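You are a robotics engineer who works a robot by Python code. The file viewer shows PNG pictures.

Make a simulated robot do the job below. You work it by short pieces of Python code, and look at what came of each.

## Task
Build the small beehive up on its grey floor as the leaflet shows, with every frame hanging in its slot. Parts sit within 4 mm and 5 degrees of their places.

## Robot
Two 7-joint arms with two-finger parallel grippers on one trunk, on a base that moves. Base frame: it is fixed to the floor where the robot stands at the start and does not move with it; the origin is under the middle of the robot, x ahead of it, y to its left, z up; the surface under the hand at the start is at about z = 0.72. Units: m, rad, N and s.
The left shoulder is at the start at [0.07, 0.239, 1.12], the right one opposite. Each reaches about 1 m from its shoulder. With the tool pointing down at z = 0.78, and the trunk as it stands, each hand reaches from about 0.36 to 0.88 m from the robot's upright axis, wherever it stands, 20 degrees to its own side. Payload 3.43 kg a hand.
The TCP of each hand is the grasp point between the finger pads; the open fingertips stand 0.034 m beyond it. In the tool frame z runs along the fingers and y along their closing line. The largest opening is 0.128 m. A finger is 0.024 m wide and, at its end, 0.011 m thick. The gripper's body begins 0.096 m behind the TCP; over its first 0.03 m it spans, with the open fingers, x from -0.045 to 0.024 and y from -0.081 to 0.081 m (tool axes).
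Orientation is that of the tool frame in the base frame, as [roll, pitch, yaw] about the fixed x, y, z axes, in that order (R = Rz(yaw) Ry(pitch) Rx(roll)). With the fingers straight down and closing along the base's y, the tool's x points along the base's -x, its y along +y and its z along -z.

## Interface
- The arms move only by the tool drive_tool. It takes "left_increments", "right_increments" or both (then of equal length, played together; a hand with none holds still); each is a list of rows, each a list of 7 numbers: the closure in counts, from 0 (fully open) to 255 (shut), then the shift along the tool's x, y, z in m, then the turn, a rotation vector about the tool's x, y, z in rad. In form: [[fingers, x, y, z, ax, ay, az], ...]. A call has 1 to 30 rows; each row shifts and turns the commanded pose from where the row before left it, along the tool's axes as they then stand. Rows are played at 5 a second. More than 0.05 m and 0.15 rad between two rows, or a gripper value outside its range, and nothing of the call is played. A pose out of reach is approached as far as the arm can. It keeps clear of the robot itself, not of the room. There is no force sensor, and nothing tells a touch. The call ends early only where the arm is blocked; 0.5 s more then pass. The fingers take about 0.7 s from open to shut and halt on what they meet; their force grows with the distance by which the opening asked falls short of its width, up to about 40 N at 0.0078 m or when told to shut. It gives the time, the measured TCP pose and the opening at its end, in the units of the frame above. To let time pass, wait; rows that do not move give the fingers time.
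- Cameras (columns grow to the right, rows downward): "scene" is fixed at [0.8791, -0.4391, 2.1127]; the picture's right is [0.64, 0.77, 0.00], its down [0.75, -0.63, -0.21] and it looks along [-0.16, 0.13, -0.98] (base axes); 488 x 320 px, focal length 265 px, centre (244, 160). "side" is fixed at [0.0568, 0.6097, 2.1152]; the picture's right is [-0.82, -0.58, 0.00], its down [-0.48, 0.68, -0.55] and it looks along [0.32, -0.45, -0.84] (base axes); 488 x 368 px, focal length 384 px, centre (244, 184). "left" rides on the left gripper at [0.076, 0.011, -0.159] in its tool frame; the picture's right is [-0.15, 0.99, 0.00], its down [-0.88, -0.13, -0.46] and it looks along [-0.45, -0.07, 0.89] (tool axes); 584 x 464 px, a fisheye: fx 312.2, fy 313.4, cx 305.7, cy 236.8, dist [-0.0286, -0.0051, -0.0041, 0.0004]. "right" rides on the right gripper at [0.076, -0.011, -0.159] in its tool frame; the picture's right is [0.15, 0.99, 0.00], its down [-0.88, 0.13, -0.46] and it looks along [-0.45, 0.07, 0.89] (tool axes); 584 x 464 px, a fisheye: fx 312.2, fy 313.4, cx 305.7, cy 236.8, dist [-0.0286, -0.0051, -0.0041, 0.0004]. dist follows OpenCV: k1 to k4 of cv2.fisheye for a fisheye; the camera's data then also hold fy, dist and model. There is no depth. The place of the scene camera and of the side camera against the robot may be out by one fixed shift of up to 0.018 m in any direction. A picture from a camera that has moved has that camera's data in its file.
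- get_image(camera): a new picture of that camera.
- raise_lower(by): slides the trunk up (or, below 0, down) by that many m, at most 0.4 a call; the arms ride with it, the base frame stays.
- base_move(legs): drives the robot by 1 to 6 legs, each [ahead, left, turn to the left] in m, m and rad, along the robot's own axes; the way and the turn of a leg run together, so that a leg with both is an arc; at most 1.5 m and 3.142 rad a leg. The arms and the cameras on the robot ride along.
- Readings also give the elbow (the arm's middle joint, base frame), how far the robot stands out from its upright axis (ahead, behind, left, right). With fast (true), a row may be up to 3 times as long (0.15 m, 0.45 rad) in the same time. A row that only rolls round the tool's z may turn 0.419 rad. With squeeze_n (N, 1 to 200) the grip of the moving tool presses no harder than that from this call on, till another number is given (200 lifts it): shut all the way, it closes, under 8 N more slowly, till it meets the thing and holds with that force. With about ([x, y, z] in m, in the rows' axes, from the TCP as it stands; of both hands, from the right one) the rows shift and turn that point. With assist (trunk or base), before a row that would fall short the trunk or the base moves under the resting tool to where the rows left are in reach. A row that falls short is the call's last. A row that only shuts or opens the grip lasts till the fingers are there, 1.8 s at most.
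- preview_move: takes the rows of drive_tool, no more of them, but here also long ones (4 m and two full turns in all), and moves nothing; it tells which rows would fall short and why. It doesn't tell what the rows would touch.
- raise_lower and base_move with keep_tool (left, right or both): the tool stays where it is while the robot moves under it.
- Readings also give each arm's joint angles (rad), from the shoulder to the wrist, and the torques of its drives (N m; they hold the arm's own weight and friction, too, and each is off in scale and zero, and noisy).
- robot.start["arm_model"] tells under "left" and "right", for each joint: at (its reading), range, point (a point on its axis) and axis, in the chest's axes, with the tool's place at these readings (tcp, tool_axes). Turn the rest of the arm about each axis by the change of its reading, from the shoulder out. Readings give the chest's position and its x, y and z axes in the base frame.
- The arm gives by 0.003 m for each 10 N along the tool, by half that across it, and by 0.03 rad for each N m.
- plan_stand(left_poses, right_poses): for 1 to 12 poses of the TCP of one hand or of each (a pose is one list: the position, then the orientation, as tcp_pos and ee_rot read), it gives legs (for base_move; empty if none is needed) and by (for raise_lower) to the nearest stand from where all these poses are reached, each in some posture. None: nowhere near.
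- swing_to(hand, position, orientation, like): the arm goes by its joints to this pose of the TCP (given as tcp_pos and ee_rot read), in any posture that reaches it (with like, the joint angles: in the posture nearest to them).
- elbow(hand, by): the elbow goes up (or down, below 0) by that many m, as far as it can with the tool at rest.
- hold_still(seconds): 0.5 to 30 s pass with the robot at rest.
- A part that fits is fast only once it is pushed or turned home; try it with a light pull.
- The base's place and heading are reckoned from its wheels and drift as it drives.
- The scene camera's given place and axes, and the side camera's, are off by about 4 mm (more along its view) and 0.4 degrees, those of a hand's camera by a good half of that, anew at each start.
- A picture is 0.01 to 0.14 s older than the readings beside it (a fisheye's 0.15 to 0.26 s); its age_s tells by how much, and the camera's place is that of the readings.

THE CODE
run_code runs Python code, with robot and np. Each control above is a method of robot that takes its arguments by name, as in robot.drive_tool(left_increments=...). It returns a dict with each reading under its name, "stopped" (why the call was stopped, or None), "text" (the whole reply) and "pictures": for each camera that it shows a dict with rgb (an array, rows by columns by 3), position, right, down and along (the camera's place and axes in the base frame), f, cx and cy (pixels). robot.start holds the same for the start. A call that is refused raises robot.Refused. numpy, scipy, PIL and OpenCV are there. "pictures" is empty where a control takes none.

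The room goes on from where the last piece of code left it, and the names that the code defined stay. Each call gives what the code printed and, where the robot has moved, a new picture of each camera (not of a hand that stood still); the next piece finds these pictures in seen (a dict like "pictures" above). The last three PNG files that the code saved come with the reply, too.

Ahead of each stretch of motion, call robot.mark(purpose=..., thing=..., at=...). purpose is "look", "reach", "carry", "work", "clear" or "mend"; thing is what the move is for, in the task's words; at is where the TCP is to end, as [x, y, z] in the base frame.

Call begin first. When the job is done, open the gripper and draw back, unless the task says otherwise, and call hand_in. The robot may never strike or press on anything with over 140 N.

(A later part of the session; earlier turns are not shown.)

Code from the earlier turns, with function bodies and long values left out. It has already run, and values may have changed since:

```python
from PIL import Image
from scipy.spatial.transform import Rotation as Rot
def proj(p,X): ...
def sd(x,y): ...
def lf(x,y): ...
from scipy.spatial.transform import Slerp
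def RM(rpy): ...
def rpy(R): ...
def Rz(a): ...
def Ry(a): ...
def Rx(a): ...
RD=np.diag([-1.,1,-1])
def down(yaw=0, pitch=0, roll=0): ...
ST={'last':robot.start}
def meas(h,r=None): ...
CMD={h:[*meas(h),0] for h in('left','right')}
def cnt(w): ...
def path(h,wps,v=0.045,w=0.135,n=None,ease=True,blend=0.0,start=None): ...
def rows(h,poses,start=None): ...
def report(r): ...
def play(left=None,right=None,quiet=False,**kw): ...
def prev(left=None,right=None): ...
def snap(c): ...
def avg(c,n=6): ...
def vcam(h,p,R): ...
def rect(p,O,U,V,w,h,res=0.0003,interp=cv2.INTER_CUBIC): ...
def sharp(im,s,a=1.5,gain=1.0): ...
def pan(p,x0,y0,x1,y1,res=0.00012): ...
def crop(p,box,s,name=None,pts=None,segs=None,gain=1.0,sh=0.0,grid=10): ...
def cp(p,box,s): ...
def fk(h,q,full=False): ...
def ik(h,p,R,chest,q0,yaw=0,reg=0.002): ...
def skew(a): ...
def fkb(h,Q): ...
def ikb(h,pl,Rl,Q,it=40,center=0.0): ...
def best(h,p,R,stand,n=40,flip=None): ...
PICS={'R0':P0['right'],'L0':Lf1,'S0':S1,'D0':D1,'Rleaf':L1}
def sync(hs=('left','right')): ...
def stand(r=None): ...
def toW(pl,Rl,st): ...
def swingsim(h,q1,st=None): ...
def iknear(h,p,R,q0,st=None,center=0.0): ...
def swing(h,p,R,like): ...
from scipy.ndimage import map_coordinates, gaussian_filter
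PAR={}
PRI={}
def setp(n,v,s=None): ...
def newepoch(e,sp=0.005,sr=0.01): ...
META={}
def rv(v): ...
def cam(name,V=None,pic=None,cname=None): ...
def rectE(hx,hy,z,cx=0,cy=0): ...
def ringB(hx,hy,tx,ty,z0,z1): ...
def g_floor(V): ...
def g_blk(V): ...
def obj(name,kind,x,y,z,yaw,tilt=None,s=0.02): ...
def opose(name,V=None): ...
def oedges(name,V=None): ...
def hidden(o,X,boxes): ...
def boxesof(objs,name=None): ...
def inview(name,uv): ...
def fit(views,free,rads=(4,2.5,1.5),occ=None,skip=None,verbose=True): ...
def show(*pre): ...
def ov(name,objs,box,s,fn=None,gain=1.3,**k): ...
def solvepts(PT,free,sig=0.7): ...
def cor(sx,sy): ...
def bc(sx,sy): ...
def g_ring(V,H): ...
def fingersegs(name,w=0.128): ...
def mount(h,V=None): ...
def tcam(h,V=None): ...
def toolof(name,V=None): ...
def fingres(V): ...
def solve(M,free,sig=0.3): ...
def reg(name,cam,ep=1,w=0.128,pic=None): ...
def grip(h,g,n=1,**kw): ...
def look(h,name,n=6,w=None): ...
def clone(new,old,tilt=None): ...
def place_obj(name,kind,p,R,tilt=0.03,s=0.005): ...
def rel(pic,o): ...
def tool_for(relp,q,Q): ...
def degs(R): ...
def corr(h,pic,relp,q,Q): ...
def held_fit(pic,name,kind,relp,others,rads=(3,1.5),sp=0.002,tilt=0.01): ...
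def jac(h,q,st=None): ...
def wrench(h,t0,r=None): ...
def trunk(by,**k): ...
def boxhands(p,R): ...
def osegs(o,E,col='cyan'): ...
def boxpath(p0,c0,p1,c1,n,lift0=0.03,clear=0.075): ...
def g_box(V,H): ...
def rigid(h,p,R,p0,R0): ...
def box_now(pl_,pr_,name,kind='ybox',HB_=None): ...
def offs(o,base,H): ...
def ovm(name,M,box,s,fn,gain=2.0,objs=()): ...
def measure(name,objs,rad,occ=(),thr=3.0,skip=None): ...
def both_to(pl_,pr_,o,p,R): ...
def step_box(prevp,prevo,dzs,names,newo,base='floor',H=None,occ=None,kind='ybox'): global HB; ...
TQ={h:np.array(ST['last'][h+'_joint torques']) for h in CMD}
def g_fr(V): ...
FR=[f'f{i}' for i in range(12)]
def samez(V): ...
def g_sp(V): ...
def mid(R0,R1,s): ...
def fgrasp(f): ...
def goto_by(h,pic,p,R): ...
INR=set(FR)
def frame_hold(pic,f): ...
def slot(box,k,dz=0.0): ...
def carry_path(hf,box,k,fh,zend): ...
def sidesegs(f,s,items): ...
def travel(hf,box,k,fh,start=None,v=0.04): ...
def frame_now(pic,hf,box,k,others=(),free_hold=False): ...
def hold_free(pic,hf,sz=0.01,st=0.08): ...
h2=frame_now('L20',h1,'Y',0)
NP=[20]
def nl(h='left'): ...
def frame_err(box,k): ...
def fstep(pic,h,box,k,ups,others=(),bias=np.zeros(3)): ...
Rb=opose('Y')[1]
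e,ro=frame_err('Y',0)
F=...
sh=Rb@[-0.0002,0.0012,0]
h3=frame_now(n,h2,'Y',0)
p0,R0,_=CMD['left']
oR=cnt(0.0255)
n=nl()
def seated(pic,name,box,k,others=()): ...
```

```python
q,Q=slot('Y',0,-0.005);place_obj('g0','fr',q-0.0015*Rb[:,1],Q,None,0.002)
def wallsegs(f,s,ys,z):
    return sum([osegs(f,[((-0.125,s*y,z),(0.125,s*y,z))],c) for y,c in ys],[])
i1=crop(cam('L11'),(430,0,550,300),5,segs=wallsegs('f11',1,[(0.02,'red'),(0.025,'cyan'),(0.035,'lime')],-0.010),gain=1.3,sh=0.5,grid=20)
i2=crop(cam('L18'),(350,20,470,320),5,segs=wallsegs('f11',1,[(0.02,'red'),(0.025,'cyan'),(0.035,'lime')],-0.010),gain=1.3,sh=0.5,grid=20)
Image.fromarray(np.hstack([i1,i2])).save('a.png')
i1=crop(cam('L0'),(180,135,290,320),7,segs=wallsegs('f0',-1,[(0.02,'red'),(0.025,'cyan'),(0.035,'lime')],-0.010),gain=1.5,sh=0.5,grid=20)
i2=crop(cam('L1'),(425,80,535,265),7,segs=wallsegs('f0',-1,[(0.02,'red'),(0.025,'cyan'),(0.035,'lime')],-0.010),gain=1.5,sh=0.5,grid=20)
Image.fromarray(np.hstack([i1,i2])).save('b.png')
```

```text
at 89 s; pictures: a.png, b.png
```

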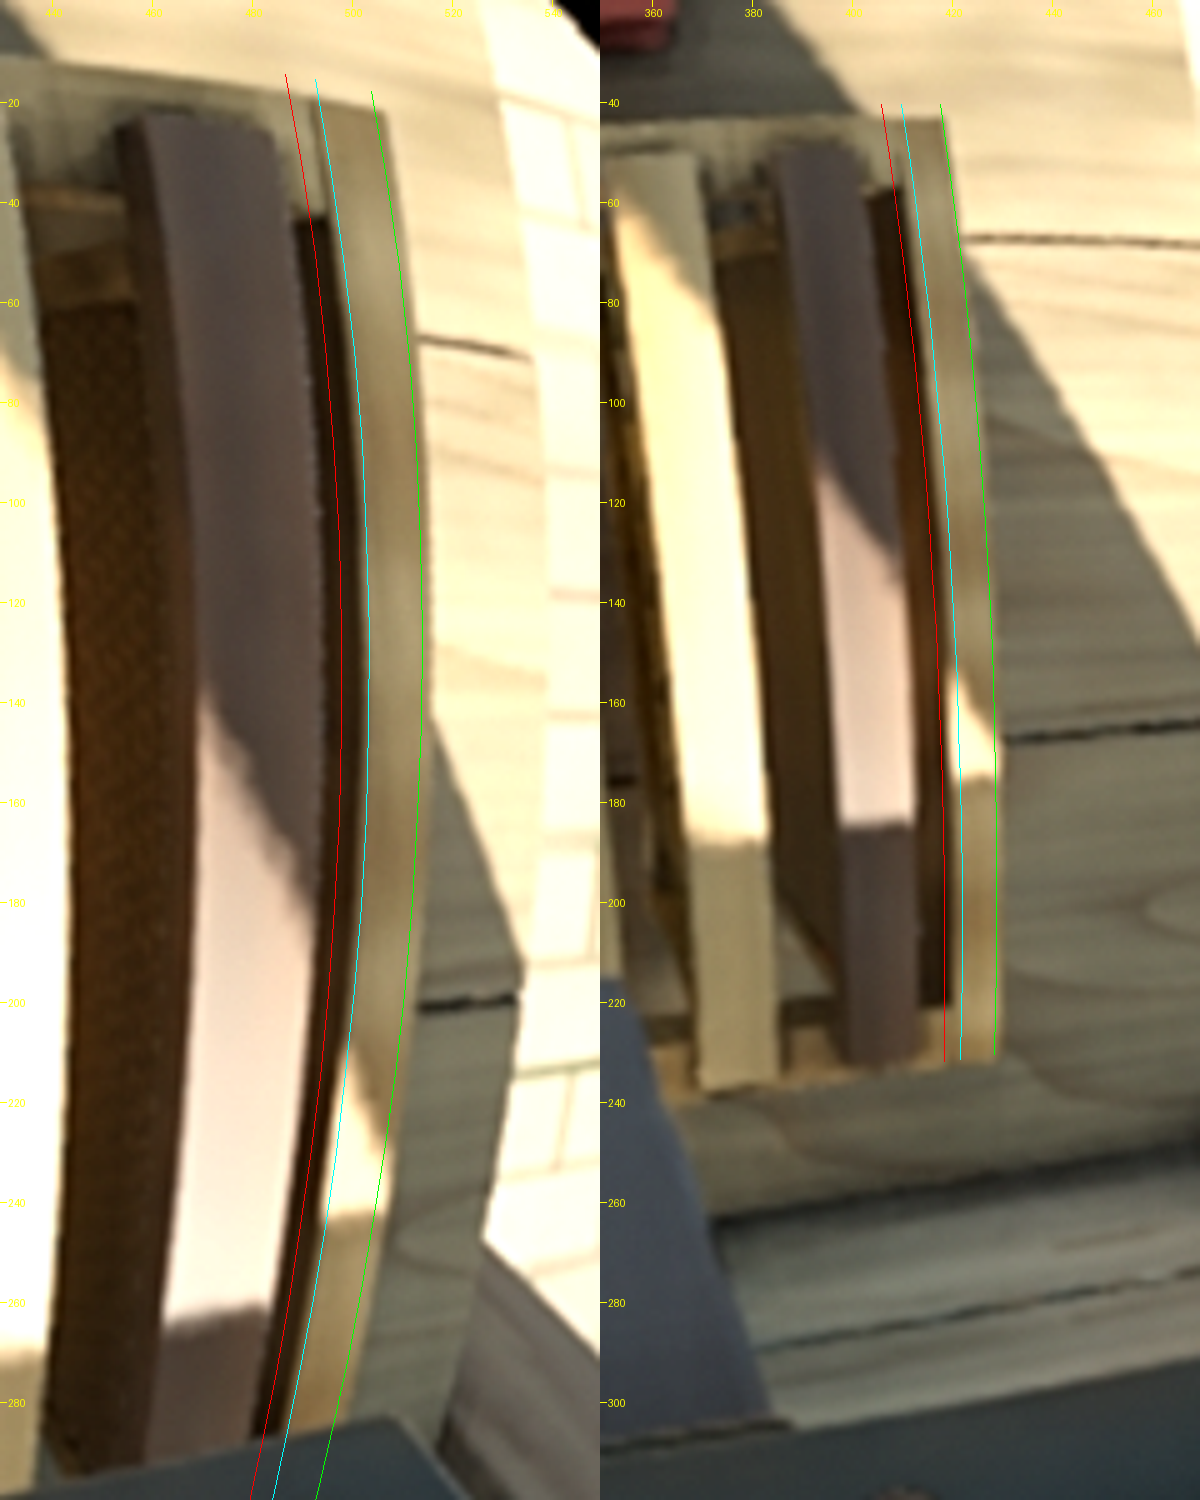

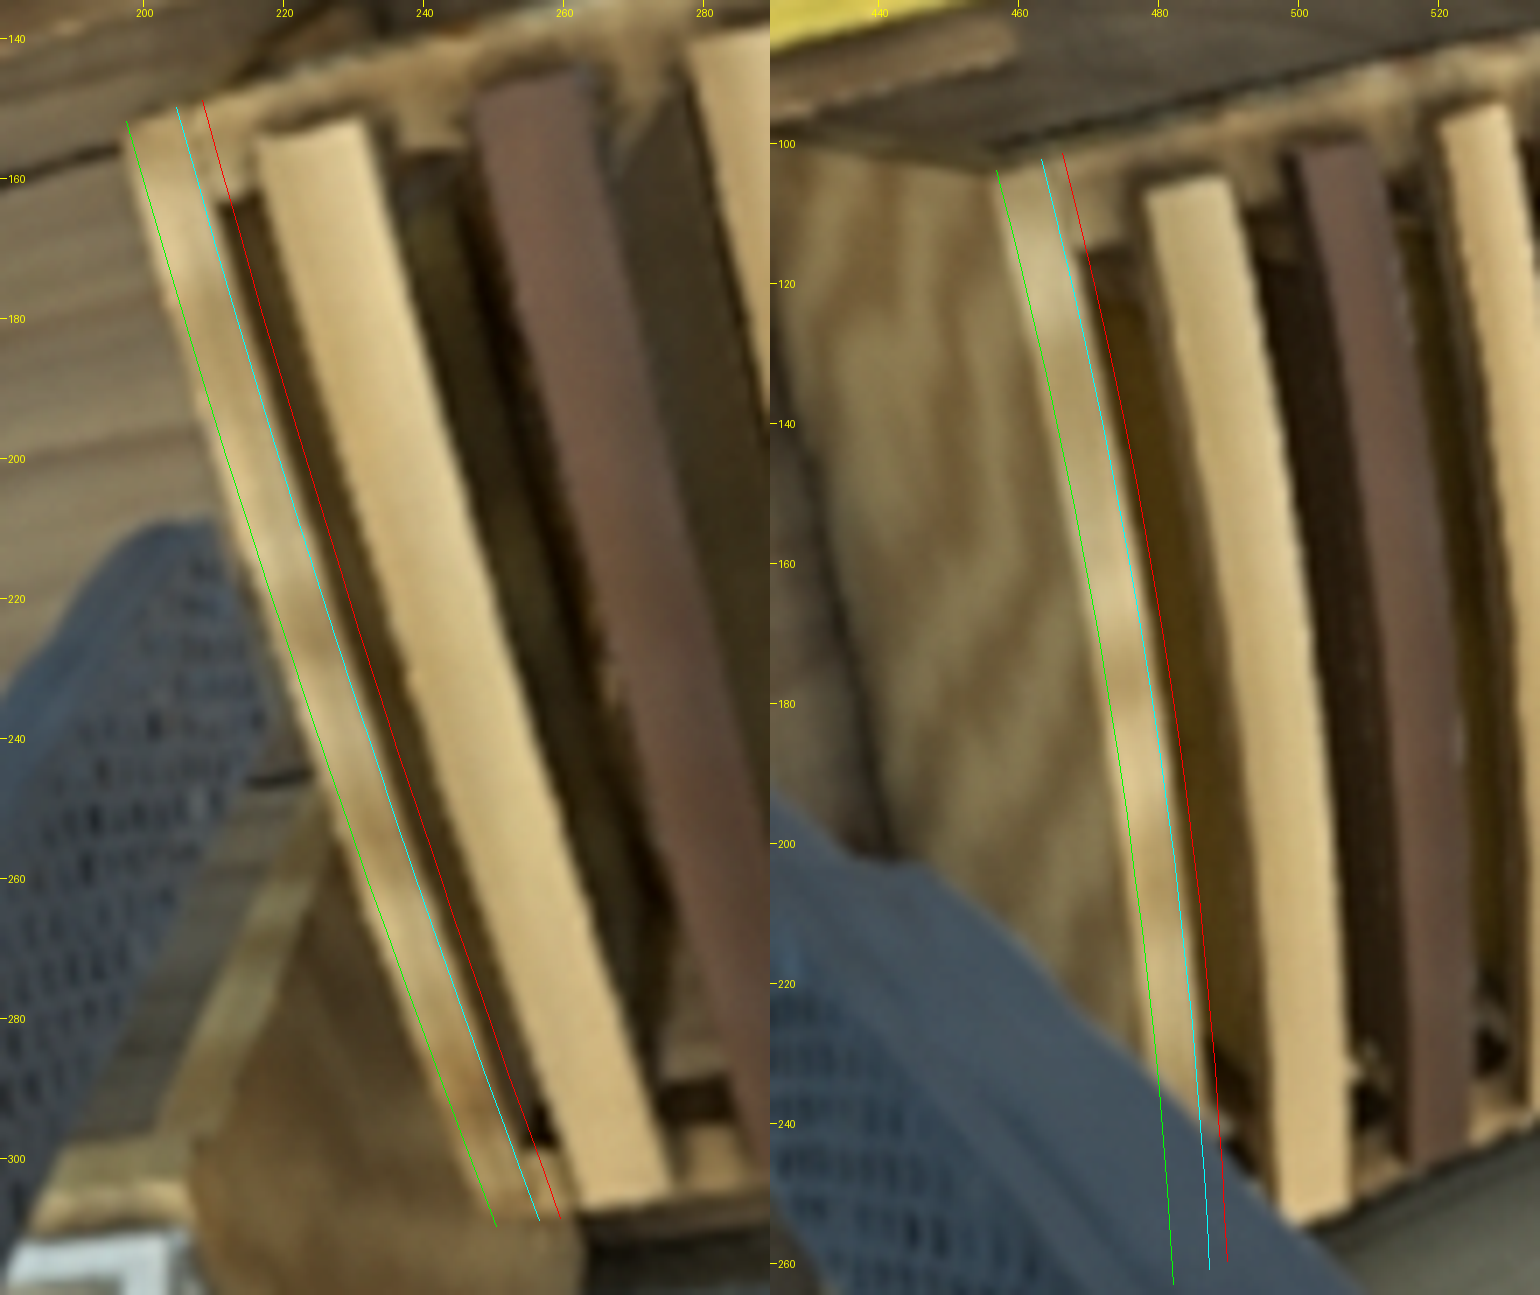

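```python
def spath(h,wps,start=None,w=0.11,win=2.5):
    """wps: (pos,R,grip,speed per row); moving-average smoothed, so it starts, turns and stops gently"""
    p0,R0,g0=start or CMD[h];K=[(np.array(p0),R0,g0)];L=[]
    for p,R,g,v in wps:
        K.append((np.array(p,float),K[-1][1] if R is None else R,g));a,b=K[-2:]
        L.append(max(np.linalg.norm(b[0]-a[0])/v,Rot.from_matrix(a[1].T@b[1]).magnitude()/w,1e-3))
    S=np.r_[0,np.cumsum(L)];T=S[-1];sl=Slerp(S,Rot.from_matrix([k[1] for k in K]));PP=np.array([k[0] for k in K]);G=np.array([k[2] for k in K],float)
    n=int(np.ceil(T+win));out=[]
    for t in np.linspace(0,T+win,n+1)[1:]:
        ss=np.clip(np.linspace(t-win,t,21),0,T)
        out.append((np.array([np.interp(ss,S,PP[:,i]).mean() for i in range(3)]),sl(ss).mean().as_matrix(),float(G[min(len(G)-1,np.searchsorted(S,np.clip(t-win/2,1e-6,T)))])))
    return out
oF=cnt(0.028)
def rack_fit(n,f):
    oth=[x for x in FR if x in INR and abs(int(x[1:])-int(f[1:]))<=6]
    fit({n:oth},['pic.'],rads=(4,2,1.2),verbose=False)
    keep={k:PRI[f+'.'+k] for k in'xyzc'}
    for k,s in zip('xyzc',(0.0015,0.002,0.0002,0.02)): PRI[f+'.'+k]=(PAR[f+'.'+k],s)
    old=opose(f)[0];fit({n:[f]},[f+'.'],rads=(2.5,1.2),verbose=False,occ={n:[x for x in oth if x!=f]})
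    print(n,f,'moved',((opose(f)[0]-old)*1e3).round(1),'yaw',round(np.degrees(PAR[f+'.c']),2))
def reach_frame(f,thing):
    gp,gR=fgrasp(f);pL,RL,_=CMD['left'];zt=max(pL[2],0.99)
    w=[([min(0.585,0.5*(pL[0]+0.6)),-0.24,zt],mid(RL,gR,0.38),oF,0.048)]
    if gp[1]>0.1: w+=[([0.61,0.0,0.5*(zt+0.985)],mid(RL,gR,0.8),oF,0.048)]
    else: w+=[([0.60,gp[1]-0.03,0.5*(zt+0.985)],mid(RL,gR,0.95),oF,0.048)]
    w+=[(gp+[0,0,0.085],gR,oF,0.045),(gp+[0,0,0.04],gR,oF,0.03)]
    robot.mark(purpose='reach',thing=thing,at=gp.tolist())
    r=play(left=spath('left',w,w=0.14,win=2),quiet=True);n=nl();rack_fit(n,f);return n
def grasp_frame(n,f,end=0):
    gp,gR=fgrasp(f);cp_,cR=goto_by('left',n,gp,gR);print('corr',((cp_-CMD['left'][0])*1e3).round(1),degs(cR@CMD['left'][1].T))
    cR=mid(CMD['left'][1],cR,0.7)
    if end:
        sh=-end*0.0025*opose(f)[1][:,1];oN=cnt(0.0235)
        ps=[(cp_+[0,0,0.031],cR,oF),(cp_+[0,0,0.023],cR,oF),(cp_+sh+[0,0,0.0215],cR,oN),(cp_+sh+[0,0,0.0215],cR,oN),(cp_+sh+[0,0,0.016],cR,oN),(cp_+sh+[0,0,0.007],cR,oN),(cp_+sh,cR,oN)]
    else: ps=[(cp_+[0,0,u],cR,oF) for u in(0.031,0.02,0.008,0.0)]
    TQ['left']=np.array(ST['last']['left_joint torques'])
    r=play(left=ps,quiet=True);F=wrench('left',TQ['left']);print('down F',F,'z err',round((meas('left')[0]-CMD['left'][0])[2]*1e3,1))
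    if F[2]>9: return None
    r=grip('left',255,quiet=True);print('width',r['left_grip_width'])
    n=nl();return n,frame_hold(n,f)
n=reach_frame('f5','dark brood frame');n,hf=grasp_frame(n,'f5');ng=n
p0,R0,_=CMD['left']
robot.mark(purpose='carry',thing='dark brood frame',at=slot('Y',1)[0].tolist())
r=play(left=spath('left',[(np.r_[p0[:2],1.075],R0,255,0.03)],win=2));n=nl()
hold_free(ng,hf);hold_free(n,hf)
Image.fromarray(np.hstack([crop(PICS[k],(220,10,380,330),4.5,gain=1.8,sh=0.5,grid=20) for k in(ng,n)])).save('a.png')
```

```text
L27 f5 moved [-0.8  0.3  0. ] yaw 2.53
corr [ -1.   -0.8 -41.7] [-0.18  0.11  0.04]
down F [ 2.72 -3.13 -0.74  0.78  0.76  0.04] z err 0.2
width 0.0193
hold [0.7 0.3 6.9] [-0.2  -0.02 -0.11]
left p [0.6735 0.1788 1.0753] err mm [-1.6  0.7  0.3] rot err deg [-0.09  0.2  -0.1 ] w 0.0193 q [1.71, 1.129, -1.653, 1.496, 1.63, -1.616, 0.586] tq [19.35, -2.64, 12.0, -0.11, 0.21, 0.24, -0.24]
right p [ 0.5308 -0.8276  1.0094] err mm [ 2.5  1.8 -0.7] rot err deg [ 0.11  0.1  -0.14] w 0.0457 q [1.555, 1.028, -1.606, 1.414, 1.573, -1.52, 1.735] tq [20.98, 1.24, 8.74, 0.87, -0.16, -0.1, 0.09]
t 97.9 stopped None chest [-0.0145, -0.2292, 1.2685] base [-0.0219, -0.228, -0.177]
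L28 hold [0.3 0.4 6. ] [-0.2   0.41 -0.04] sd z 2.2 tilt 1.9
L29 hold [0.7 0.9 3.7] [-0.21 -2.17 -0.44] sd z 2.8 tilt 2.0
at 98 s; pictures: scene, left, side, a.png
```

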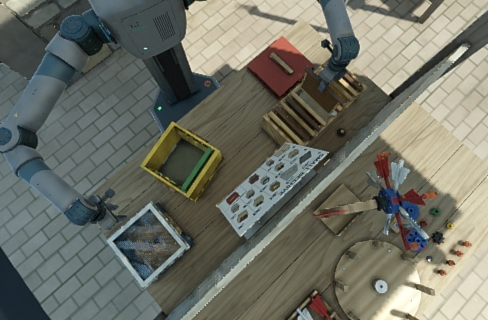

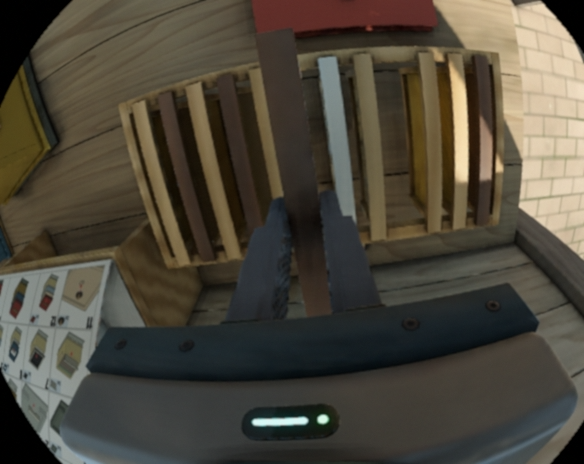

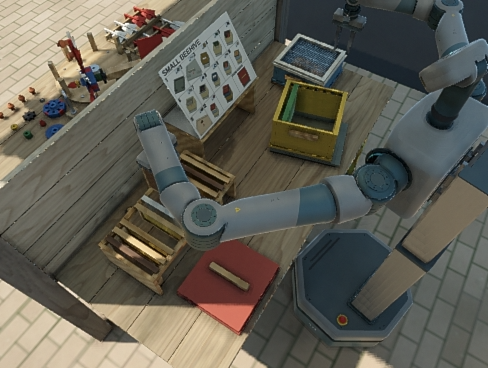

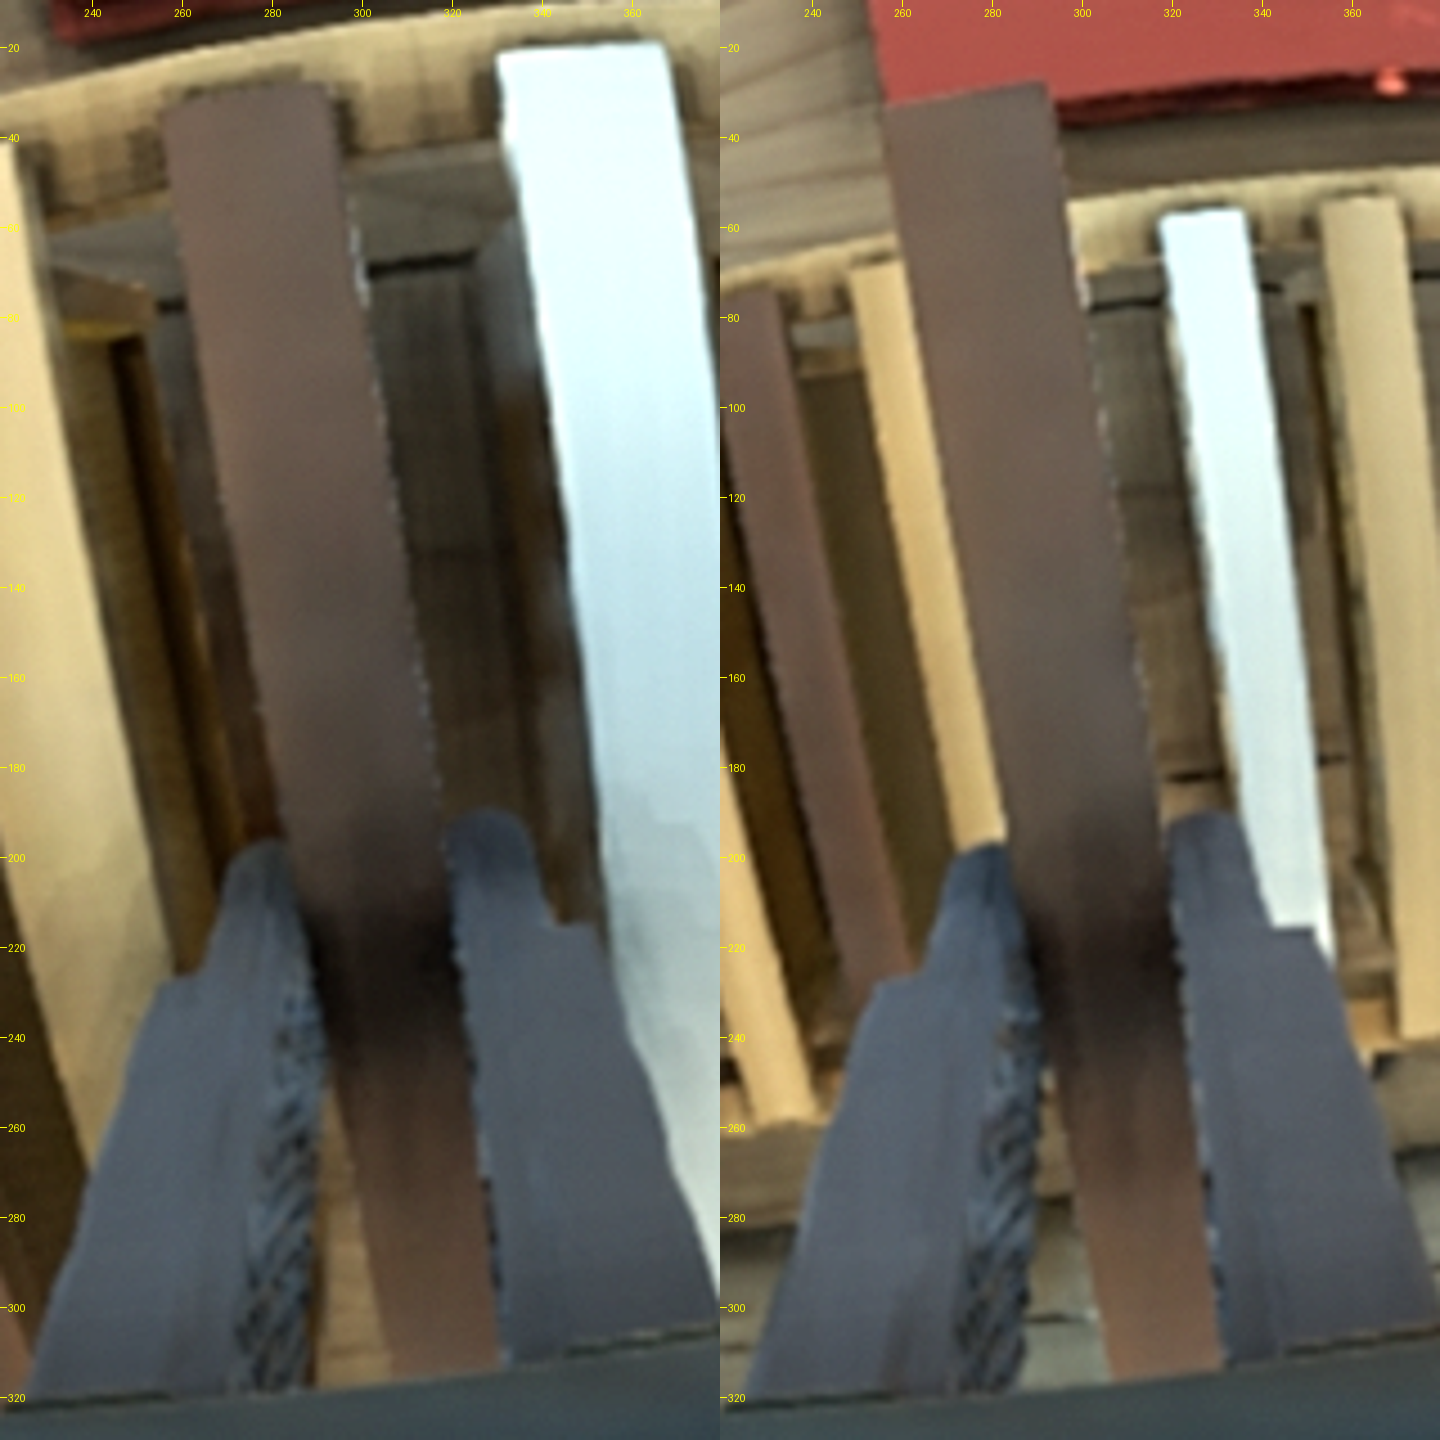

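```python
def hold_pic(pic,hf,rads=(6,3,1.2)):
    """length-wise place of the held bar from its near end, at the given height in the fingers"""
    p,R=toolof(pic);place_obj('hf','fr',p+R@hf[0],R@hf[1],0.0005,0.0003)
    a=opose('hf')[0];PRI['hf.x']=(a[0],0.003);PRI['hf.y']=(a[1],0.003);PRI['hf.c']=(PAR['hf.c'],0.002)
    for rad in rads:
        M=[m for m in measure(pic,['hf'],rad) if m[2]==3]+[m for m in measure(pic,['hf'],1.5) if m[2]!=3]
        solve(M,['hf.'])
    h=rel(pic,'hf');print(pic,'hold',(h[0]*1e3).round(1),degs(h[1]@RD.T));return h
hf=hold_pic(n,hf);nlift=n
def travel2(hf,box,k,fh,start=None):
    p0,R0,_=start or CMD['left'];q,Q=slot(box,k);tp,tR=tool_for(hf,q,Q)
    zt=max(tp[2]+fh+0.035,p0[2]);v=0.04
    if p0[1]>0.12: w=[([0.595,min(0.10,p0[1]-0.08),0.5*(p0[2]+zt)],mid(R0,tR,0.22),255,v)]
    else: w=[([0.59,p0[1]-0.005,0.5*(p0[2]+zt)],mid(R0,tR,0.05),255,v)]
    w+=[([0.5*(0.56+tp[0]) if tp[0]<0.56 else 0.565,-0.22,zt],mid(R0,tR,0.66),255,v),(np.r_[tp[:2],zt],tR,255,v),(np.r_[tp[:2],tp[2]+fh+0.018],tR,255,0.02)]
    return w
r=play(left=spath('left',travel2(hf,'Y',1,0.149),win=3));n=nl()
h1=hold_pic(n,hf)
Image.fromarray(np.hstack([crop(PICS[k],(220,10,380,330),4.5,gain=1.8,sh=0.5,grid=20) for k in(nlift,n)])).save('a.png')
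```

```text
L29 hold [-1.9  0.5  6.9] [-0.2  -0.02 -0.15]
left p [ 0.5366 -0.4764  1.1038] err mm [-1.5  1.  -1.3] rot err deg [ 0.03 -0.18  0.1 ] w 0.0193 q [1.719, -0.058, -1.578, 1.325, 1.716, -1.588, 0.295] tq [26.87, 1.98, 11.54, -0.79, 0.29, 0.2, -0.35]
right p [ 0.5294 -0.828   1.0086] err mm [ 1.1  1.4 -1.5] rot err deg [ 0.23  0.04 -0.14] w 0.0457 q [1.557, 1.028, -1.6, 1.419, 1.571, -1.527, 1.74] tq [20.6, 1.22, 8.29, 0.62, -0.21, -0.04, 0.11]
t 103.4 stopped None chest [-0.0141, -0.2319, 1.2678] base [-0.0219, -0.228, -0.177]
L30 hold [-1.8  0.4  6.9] [-0.2  -0.02 -0.13]
at 103 s; pictures: scene, left, side, a.png
```

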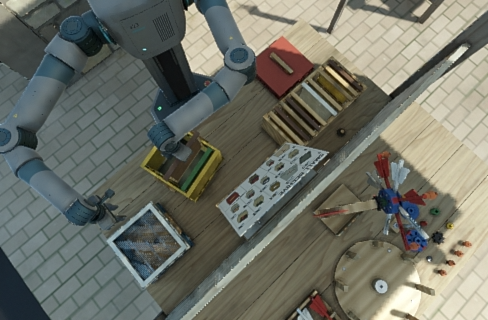

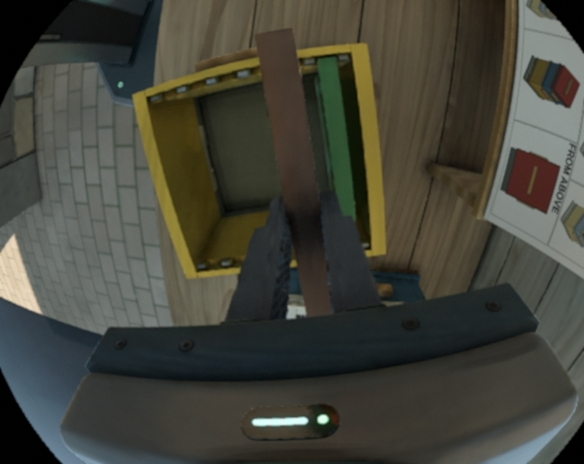

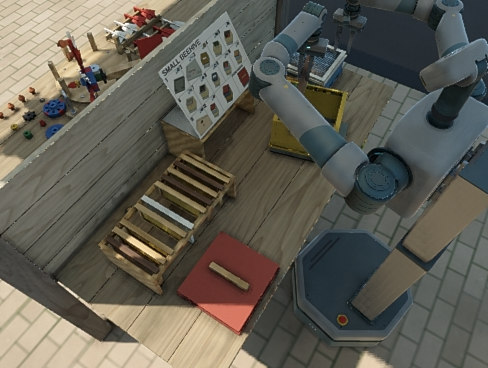

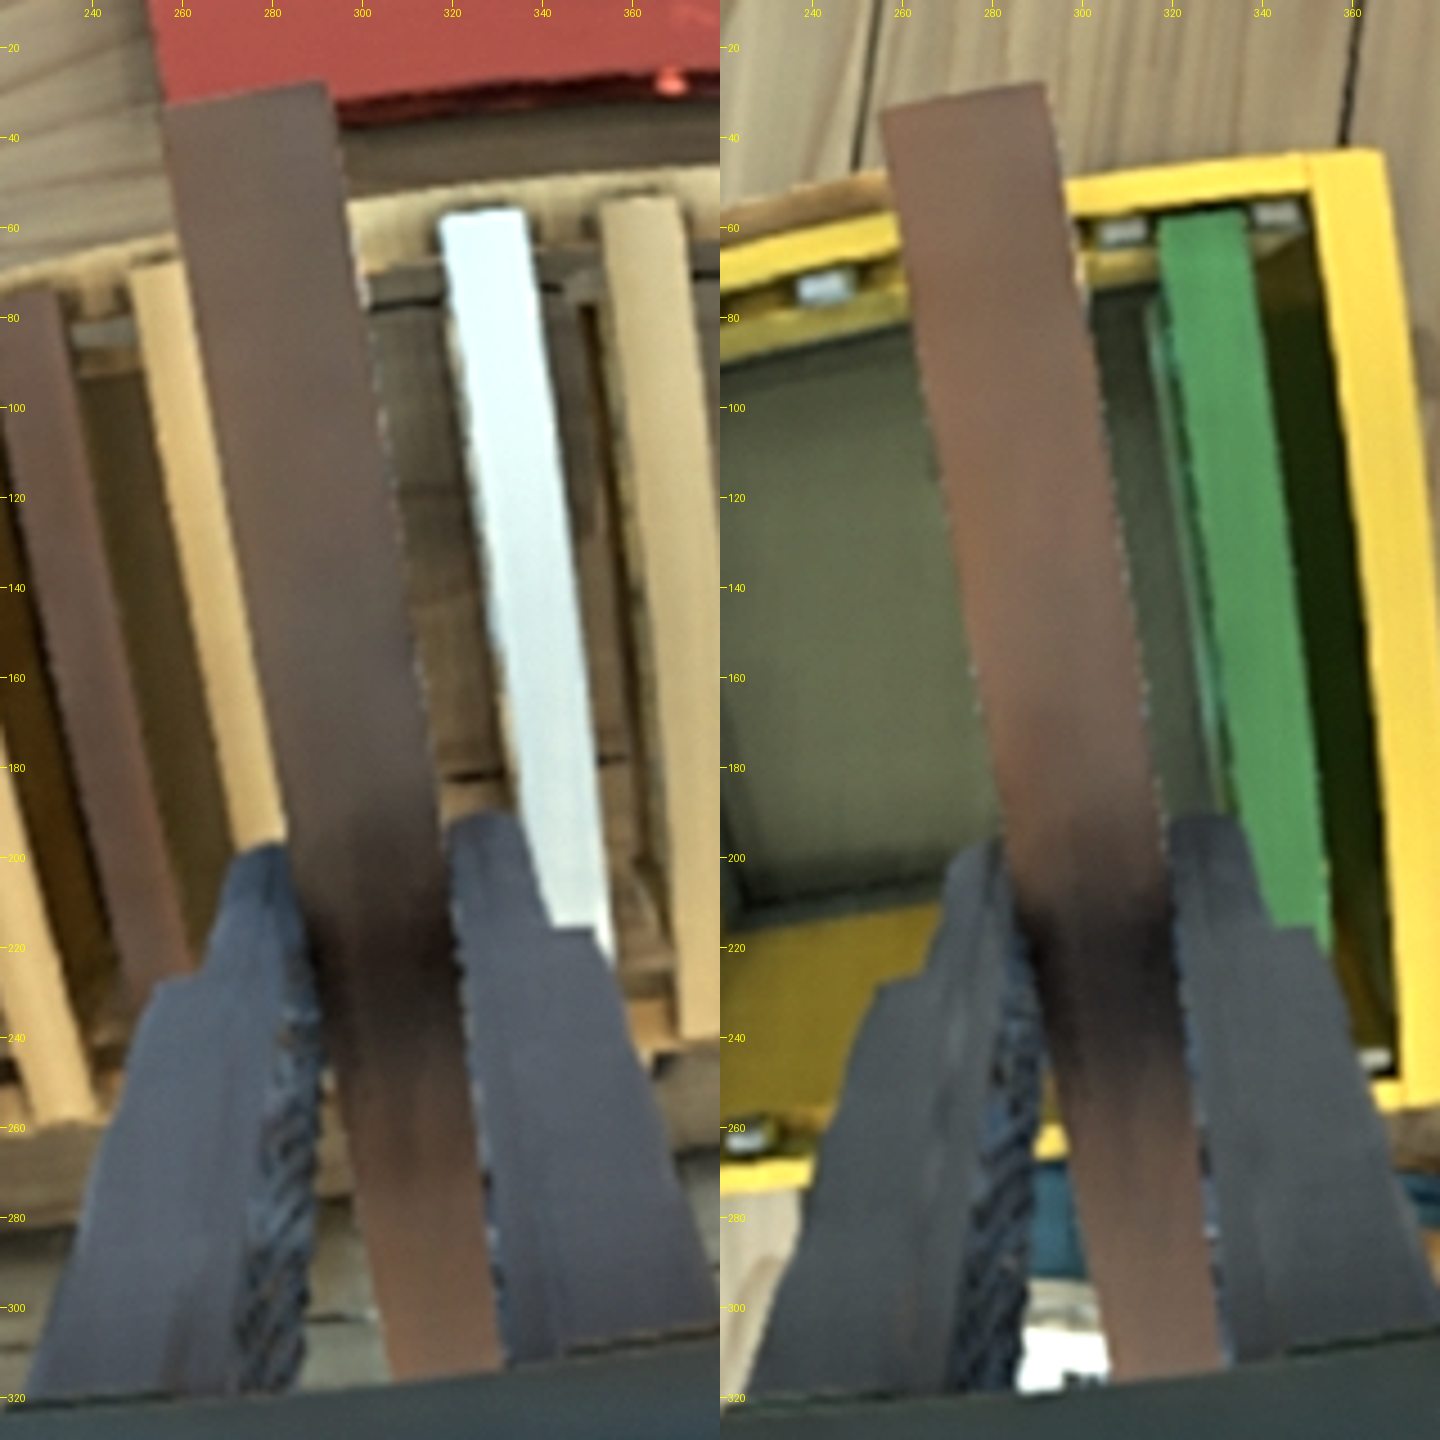

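```python
def profile(pic,f,end,span=0.008):
    p,R=opose(f);xs=np.arange(-span,span,0.0002)+0.116;c=cam(pic);G=PICS[pic]['g'].mean(2)
    I=np.mean([map_coordinates(G,proj(c,p+np.c_[end*xs,np.full(len(xs),y),np.zeros(len(xs))]@R.T)[:,::-1].T,order=1) for y in(-0.005,0,0.005)],0)
    g=-np.gradient(gaussian_filter(I,1.0));return xs[g.argmax()]*1e3,g.max()
for pic in('L0','L18','L29','L13'):
    if pic in('L18','L29'): fit({pic:['f0','f2','f4','f6','f7','f9','f10']},['pic.'],rads=(3,1.2),verbose=False)
    out=[]
    for f in('f0','f2','f4','f6','f10'):
        a_,b_=profile(pic,f,-1),profile(pic,f,1);out.append((f,round(a_[0],1),round(b_[0],1),round(a_[0]+b_[0],1),round(b_[1],1)))
    print(pic,[(o[0],*map(float,o[1:])) for o in out])
```

```text
L0 [('f0', 116.0, 115.4, 231.4, 2.700000047683716), ('f2', 116.4, 116.2, 232.6, 2.5), ('f4', 116.2, 115.6, 231.8, 2.9000000953674316), ('f6', 116.2, 115.8, 232.0, 4.0), ('f10', 115.4, 115.6, 231.0, 2.0)]
L18 [('f0', 116.2, 117.6, 233.8, 2.0999999046325684), ('f2', 116.0, 115.8, 231.8, 2.200000047683716), ('f4', 116.0, 114.8, 230.8, 2.5999999046325684), ('f6', 115.8, 122.0, 237.8, 0.0), ('f10', 123.4, 115.6, 239.0, 2.299999952316284)]
L29 [('f0', 116.2, 115.8, 232.0, 2.0), ('f2', 116.0, 115.4, 231.4, 1.7999999523162842), ('f4', 116.0, 115.6, 231.6, 0.5), ('f6', 116.0, 116.2, 232.2, 0.10000000149011612), ('f10', 115.8, 115.2, 231.0, 1.899999976158142)]
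L13 [('f0', 116.0, 114.6, 230.6, 2.0999999046325684), ('f2', 116.0, 111.2, 227.2, 3.299999952316284), ('f4', 116.0, 113.6, 229.6, 4.0), ('f6', 116.0, 111.6, 227.6, 0.30000001192092896), ('f10', 115.8, 115.8, 231.6, 4.0)]
at 103 s; pictures: none, as the robot has not moved
```

```python
def topview(pic,f,z=0.0,xr=(-0.135,0.135),yr=(-0.06,0.06),res=0.0002,gain=2.0):
    p,R=opose(f);c=dict(cam(pic));c['rgb']=sharp(c['rgb'],1.2,0.6,gain)
    im=rect(c,p+R@[xr[0],yr[1],z],R[:,0],-R[:,1],xr[1]-xr[0],yr[1]-yr[0],res)
    im=np.ascontiguousarray(im)
    for x in(-0.116,0.116): im[::4,int((x-xr[0])/res)]=(255,0,0)
    return im
Image.fromarray(np.vstack([topview('L29','f2'),topview('L0','f2')])).save('a.png')
Image.fromarray(np.vstack([topview('L18','f10'),topview('L27','f5')])).save('b.png')
```

```text
at 103 s; pictures: a.png, b.png
```

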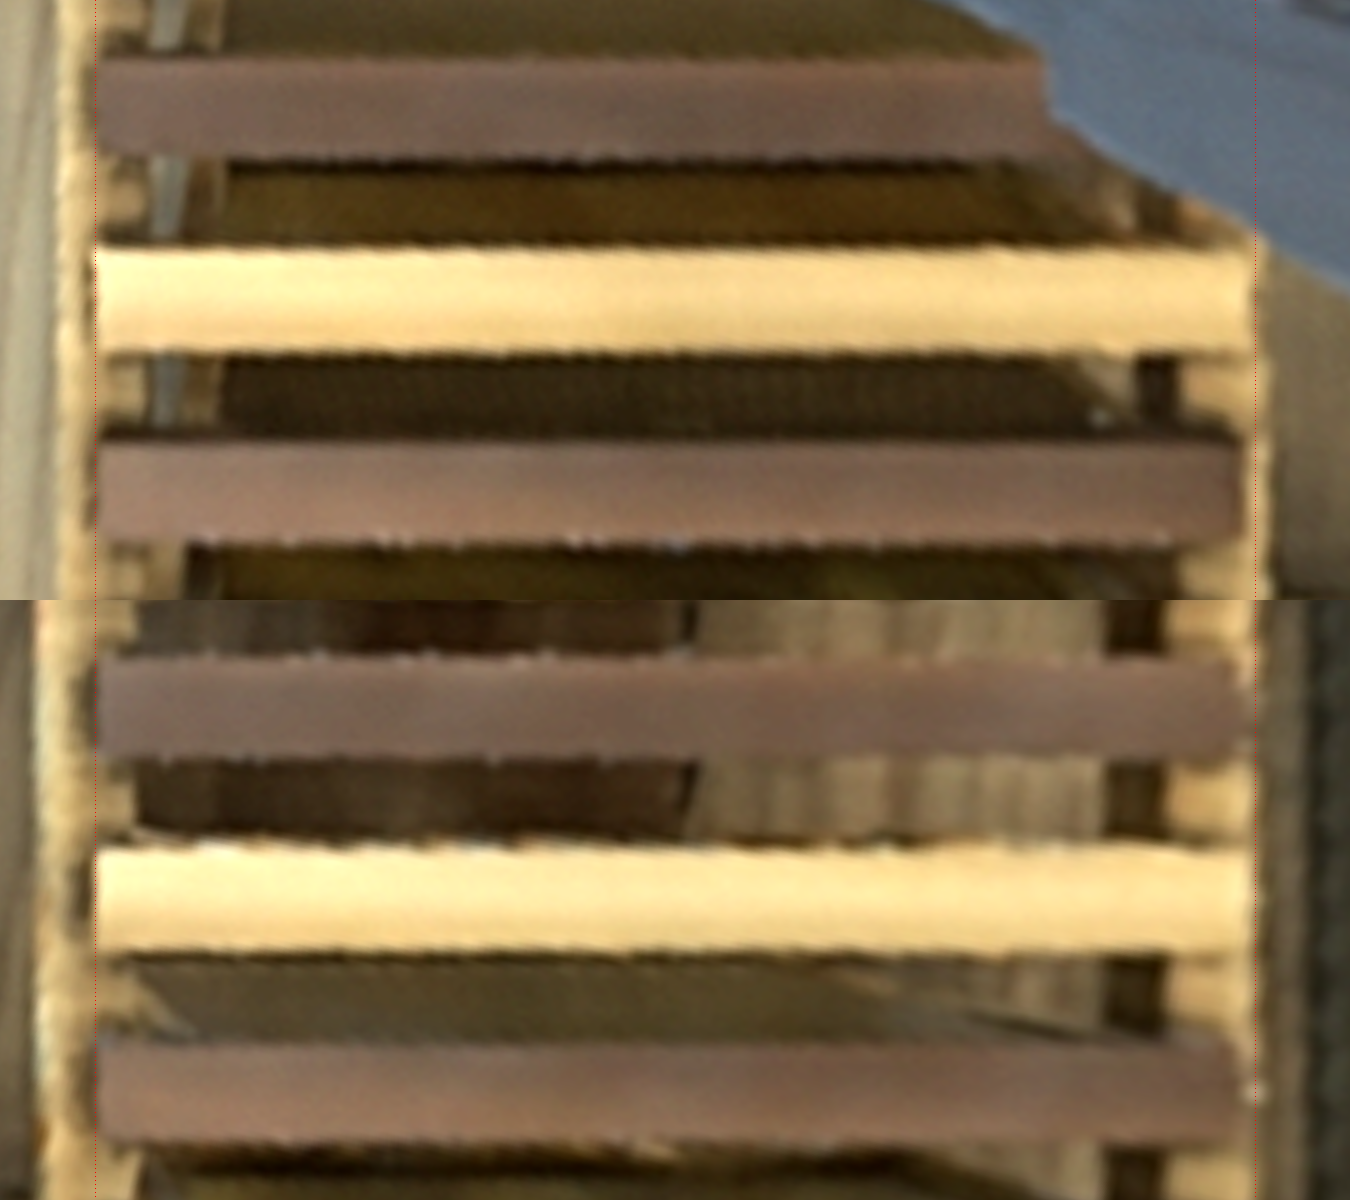

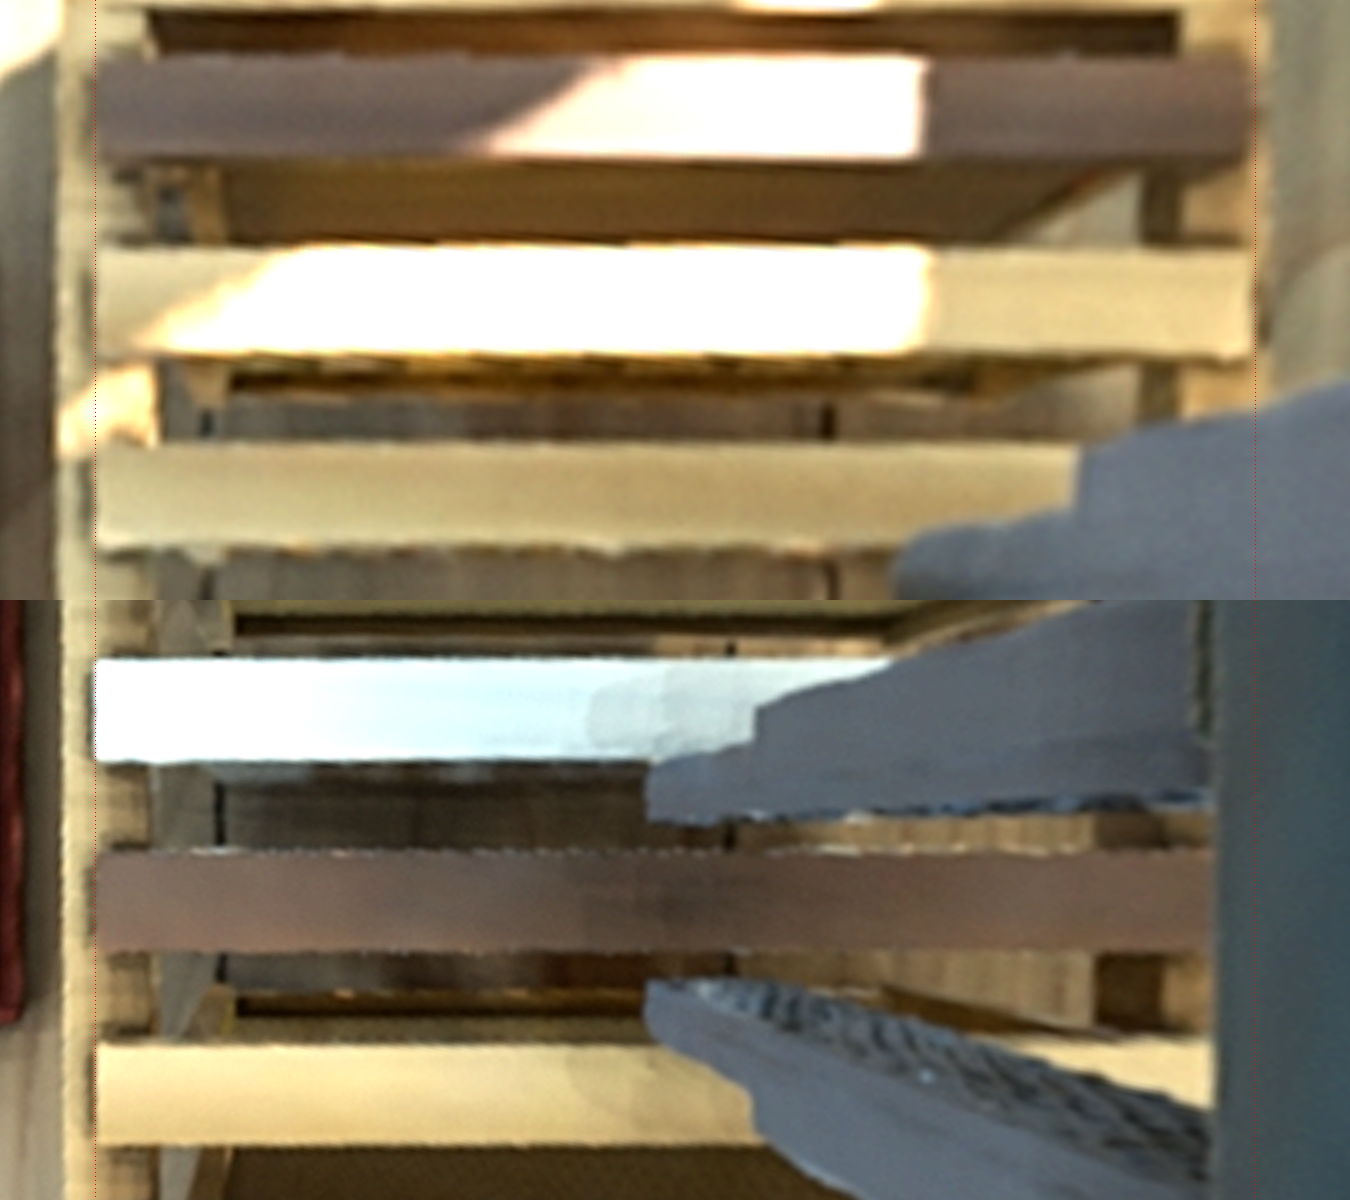

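```python
AL=-0.001
INB={'Y':['g0'],'B':[]}
def fnow(pic,h,box,k):
    p,R=toolof(pic);place_obj('hf','fr',p+R@h[0],R@h[1],0.003,0.0007)
    fit({pic:[box]},['pic.'],rads=(4,2,1.2),occ={pic:['hf']+INB[box]},verbose=False)
    p,R=toolof(pic);place_obj('hf','fr',p+R@h[0],R@h[1],0.003,0.0007)
    e,ro=frame_err(box,k);e=e-[0,AL,0];print(pic,'off (across,along,up)',(e*1e3).round(1),'rot',np.degrees(ro).round(2),'w',ST['last']['left_grip_width']);return e,ro
def fcmd(pic,h,box,k,rotgain):
    q,Q=slot(box,k);q=q+opose(box)[1]@[0,AL,0];p,R=toolof(pic);cp0,cR0=META[pic]['cmd']
    tp,tR=tool_for(h,q,Q);Rn=mid(R,tR,rotgain)
    return cp0+(q-Rn@h[0])-p,Rn@R.T@cR0
def insert(n,h,box,k,fh,far=True):
    if far:
        fnow(n,h,box,k);cp_,cR=fcmd(n,h,box,k,0.7)
        r=play(left=spath('left',[(cp_+[0,0,fh-0.002],cR,255,0.02),(cp_+[0,0,0.0175],cR,255,0.032)],win=1.6),quiet=True);n=nl()
    e,ro=fnow(n,h,box,k)
    for up in(0.0135,0.012,0.0115):
        if abs(e[0])<0.0009 and abs(e[1])<0.0008 and abs(ro[2])<0.005: break
        cp_,cR=fcmd(n,h,box,k,0.7 if abs(ro[2])>0.004 or np.abs(ro).max()>0.01 else 0)
        r=play(left=[(cp_+[0,0,up],cR,255)],quiet=True);n=nl();e,ro=fnow(n,h,box,k)
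    TQ['left']=np.array(ST['last']['left_joint torques'])
    p0,R0,_=CMD['left'];d=e[2]+0.0055;sh=-0.5*opose(box)[1]@[e[0],e[1],0]
    m=int(np.ceil(d/0.006))
    r=play(left=[(p0+sh-[0,0,d*s],R0,255) for s in np.linspace(0,1,m+1)[1:]],quiet=True);n=nl();e,ro=fnow(n,h,box,k)
    F=wrench('left',TQ['left']);hs=hold_pic(n,h,rads=(2,1.2));print('F',F,'shift in hand',((hs[0]-h[0])*1e3).round(1))
    return n,e,F,np.abs(hs[0]-h[0]).max()
def release(box,k,name,thing,e):
    p0,R0,_=CMD['left'];oR=cnt(0.0243)
    robot.mark(purpose='clear',thing=thing,at=(p0+[0,0,0.06]).tolist())
    grip('left',oR,quiet=True)
    play(left=spath('left',[(p0+[0,0,0.062],R0,oR,0.025)],win=1),quiet=True);n=nl()
    q,Q=slot(box,k,-0.005);place_obj(name,'fr',q+opose(box)[1]@[e[0],e[1],0],Q,None,0.002);INB[box].append(name)
    return n
n2,e,F,sh=insert(n,h1,'Y',1,0.149)
i1=ov(n2,[],(150,0,400,330),3,gain=1.6)
if e[2]<-0.003 and sh<0.001:
    n3=release('Y',1,'g1','dark brood frame',e);i1=np.hstack([i1,ov(n3,[],(150,0,400,330),3,gain=1.6)])
Image.fromarray(np.array(i1)).save('a.png')
```

```text
L30 off (across,along,up) [ -2.3   2.1 165.4] rot [-0.01 -0.21 -0.03] w 0.0193
L31 off (across,along,up) [ 2.3  2.  24.1] rot [ 0.11 -0.18 -0.05] w 0.0193
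L32 off (across,along,up) [ 0.9 -0.2 13.2] rot [ 0.05 -0.23 -0.03] w 0.0193
L33 off (across,along,up) [-0.9 -0.4 -4.6] rot [ 1.18 -0.03  0.06] w 0.0193
L33 hold [-2.6  0.2  6.9] [-0.21 -0.02  0.04]
F [-1.72  5.05 11.12 -0.82 -0.52  0.14] shift in hand [-0.8 -0.2 -0. ]
at 109 s; pictures: scene, left, side, a.png
```

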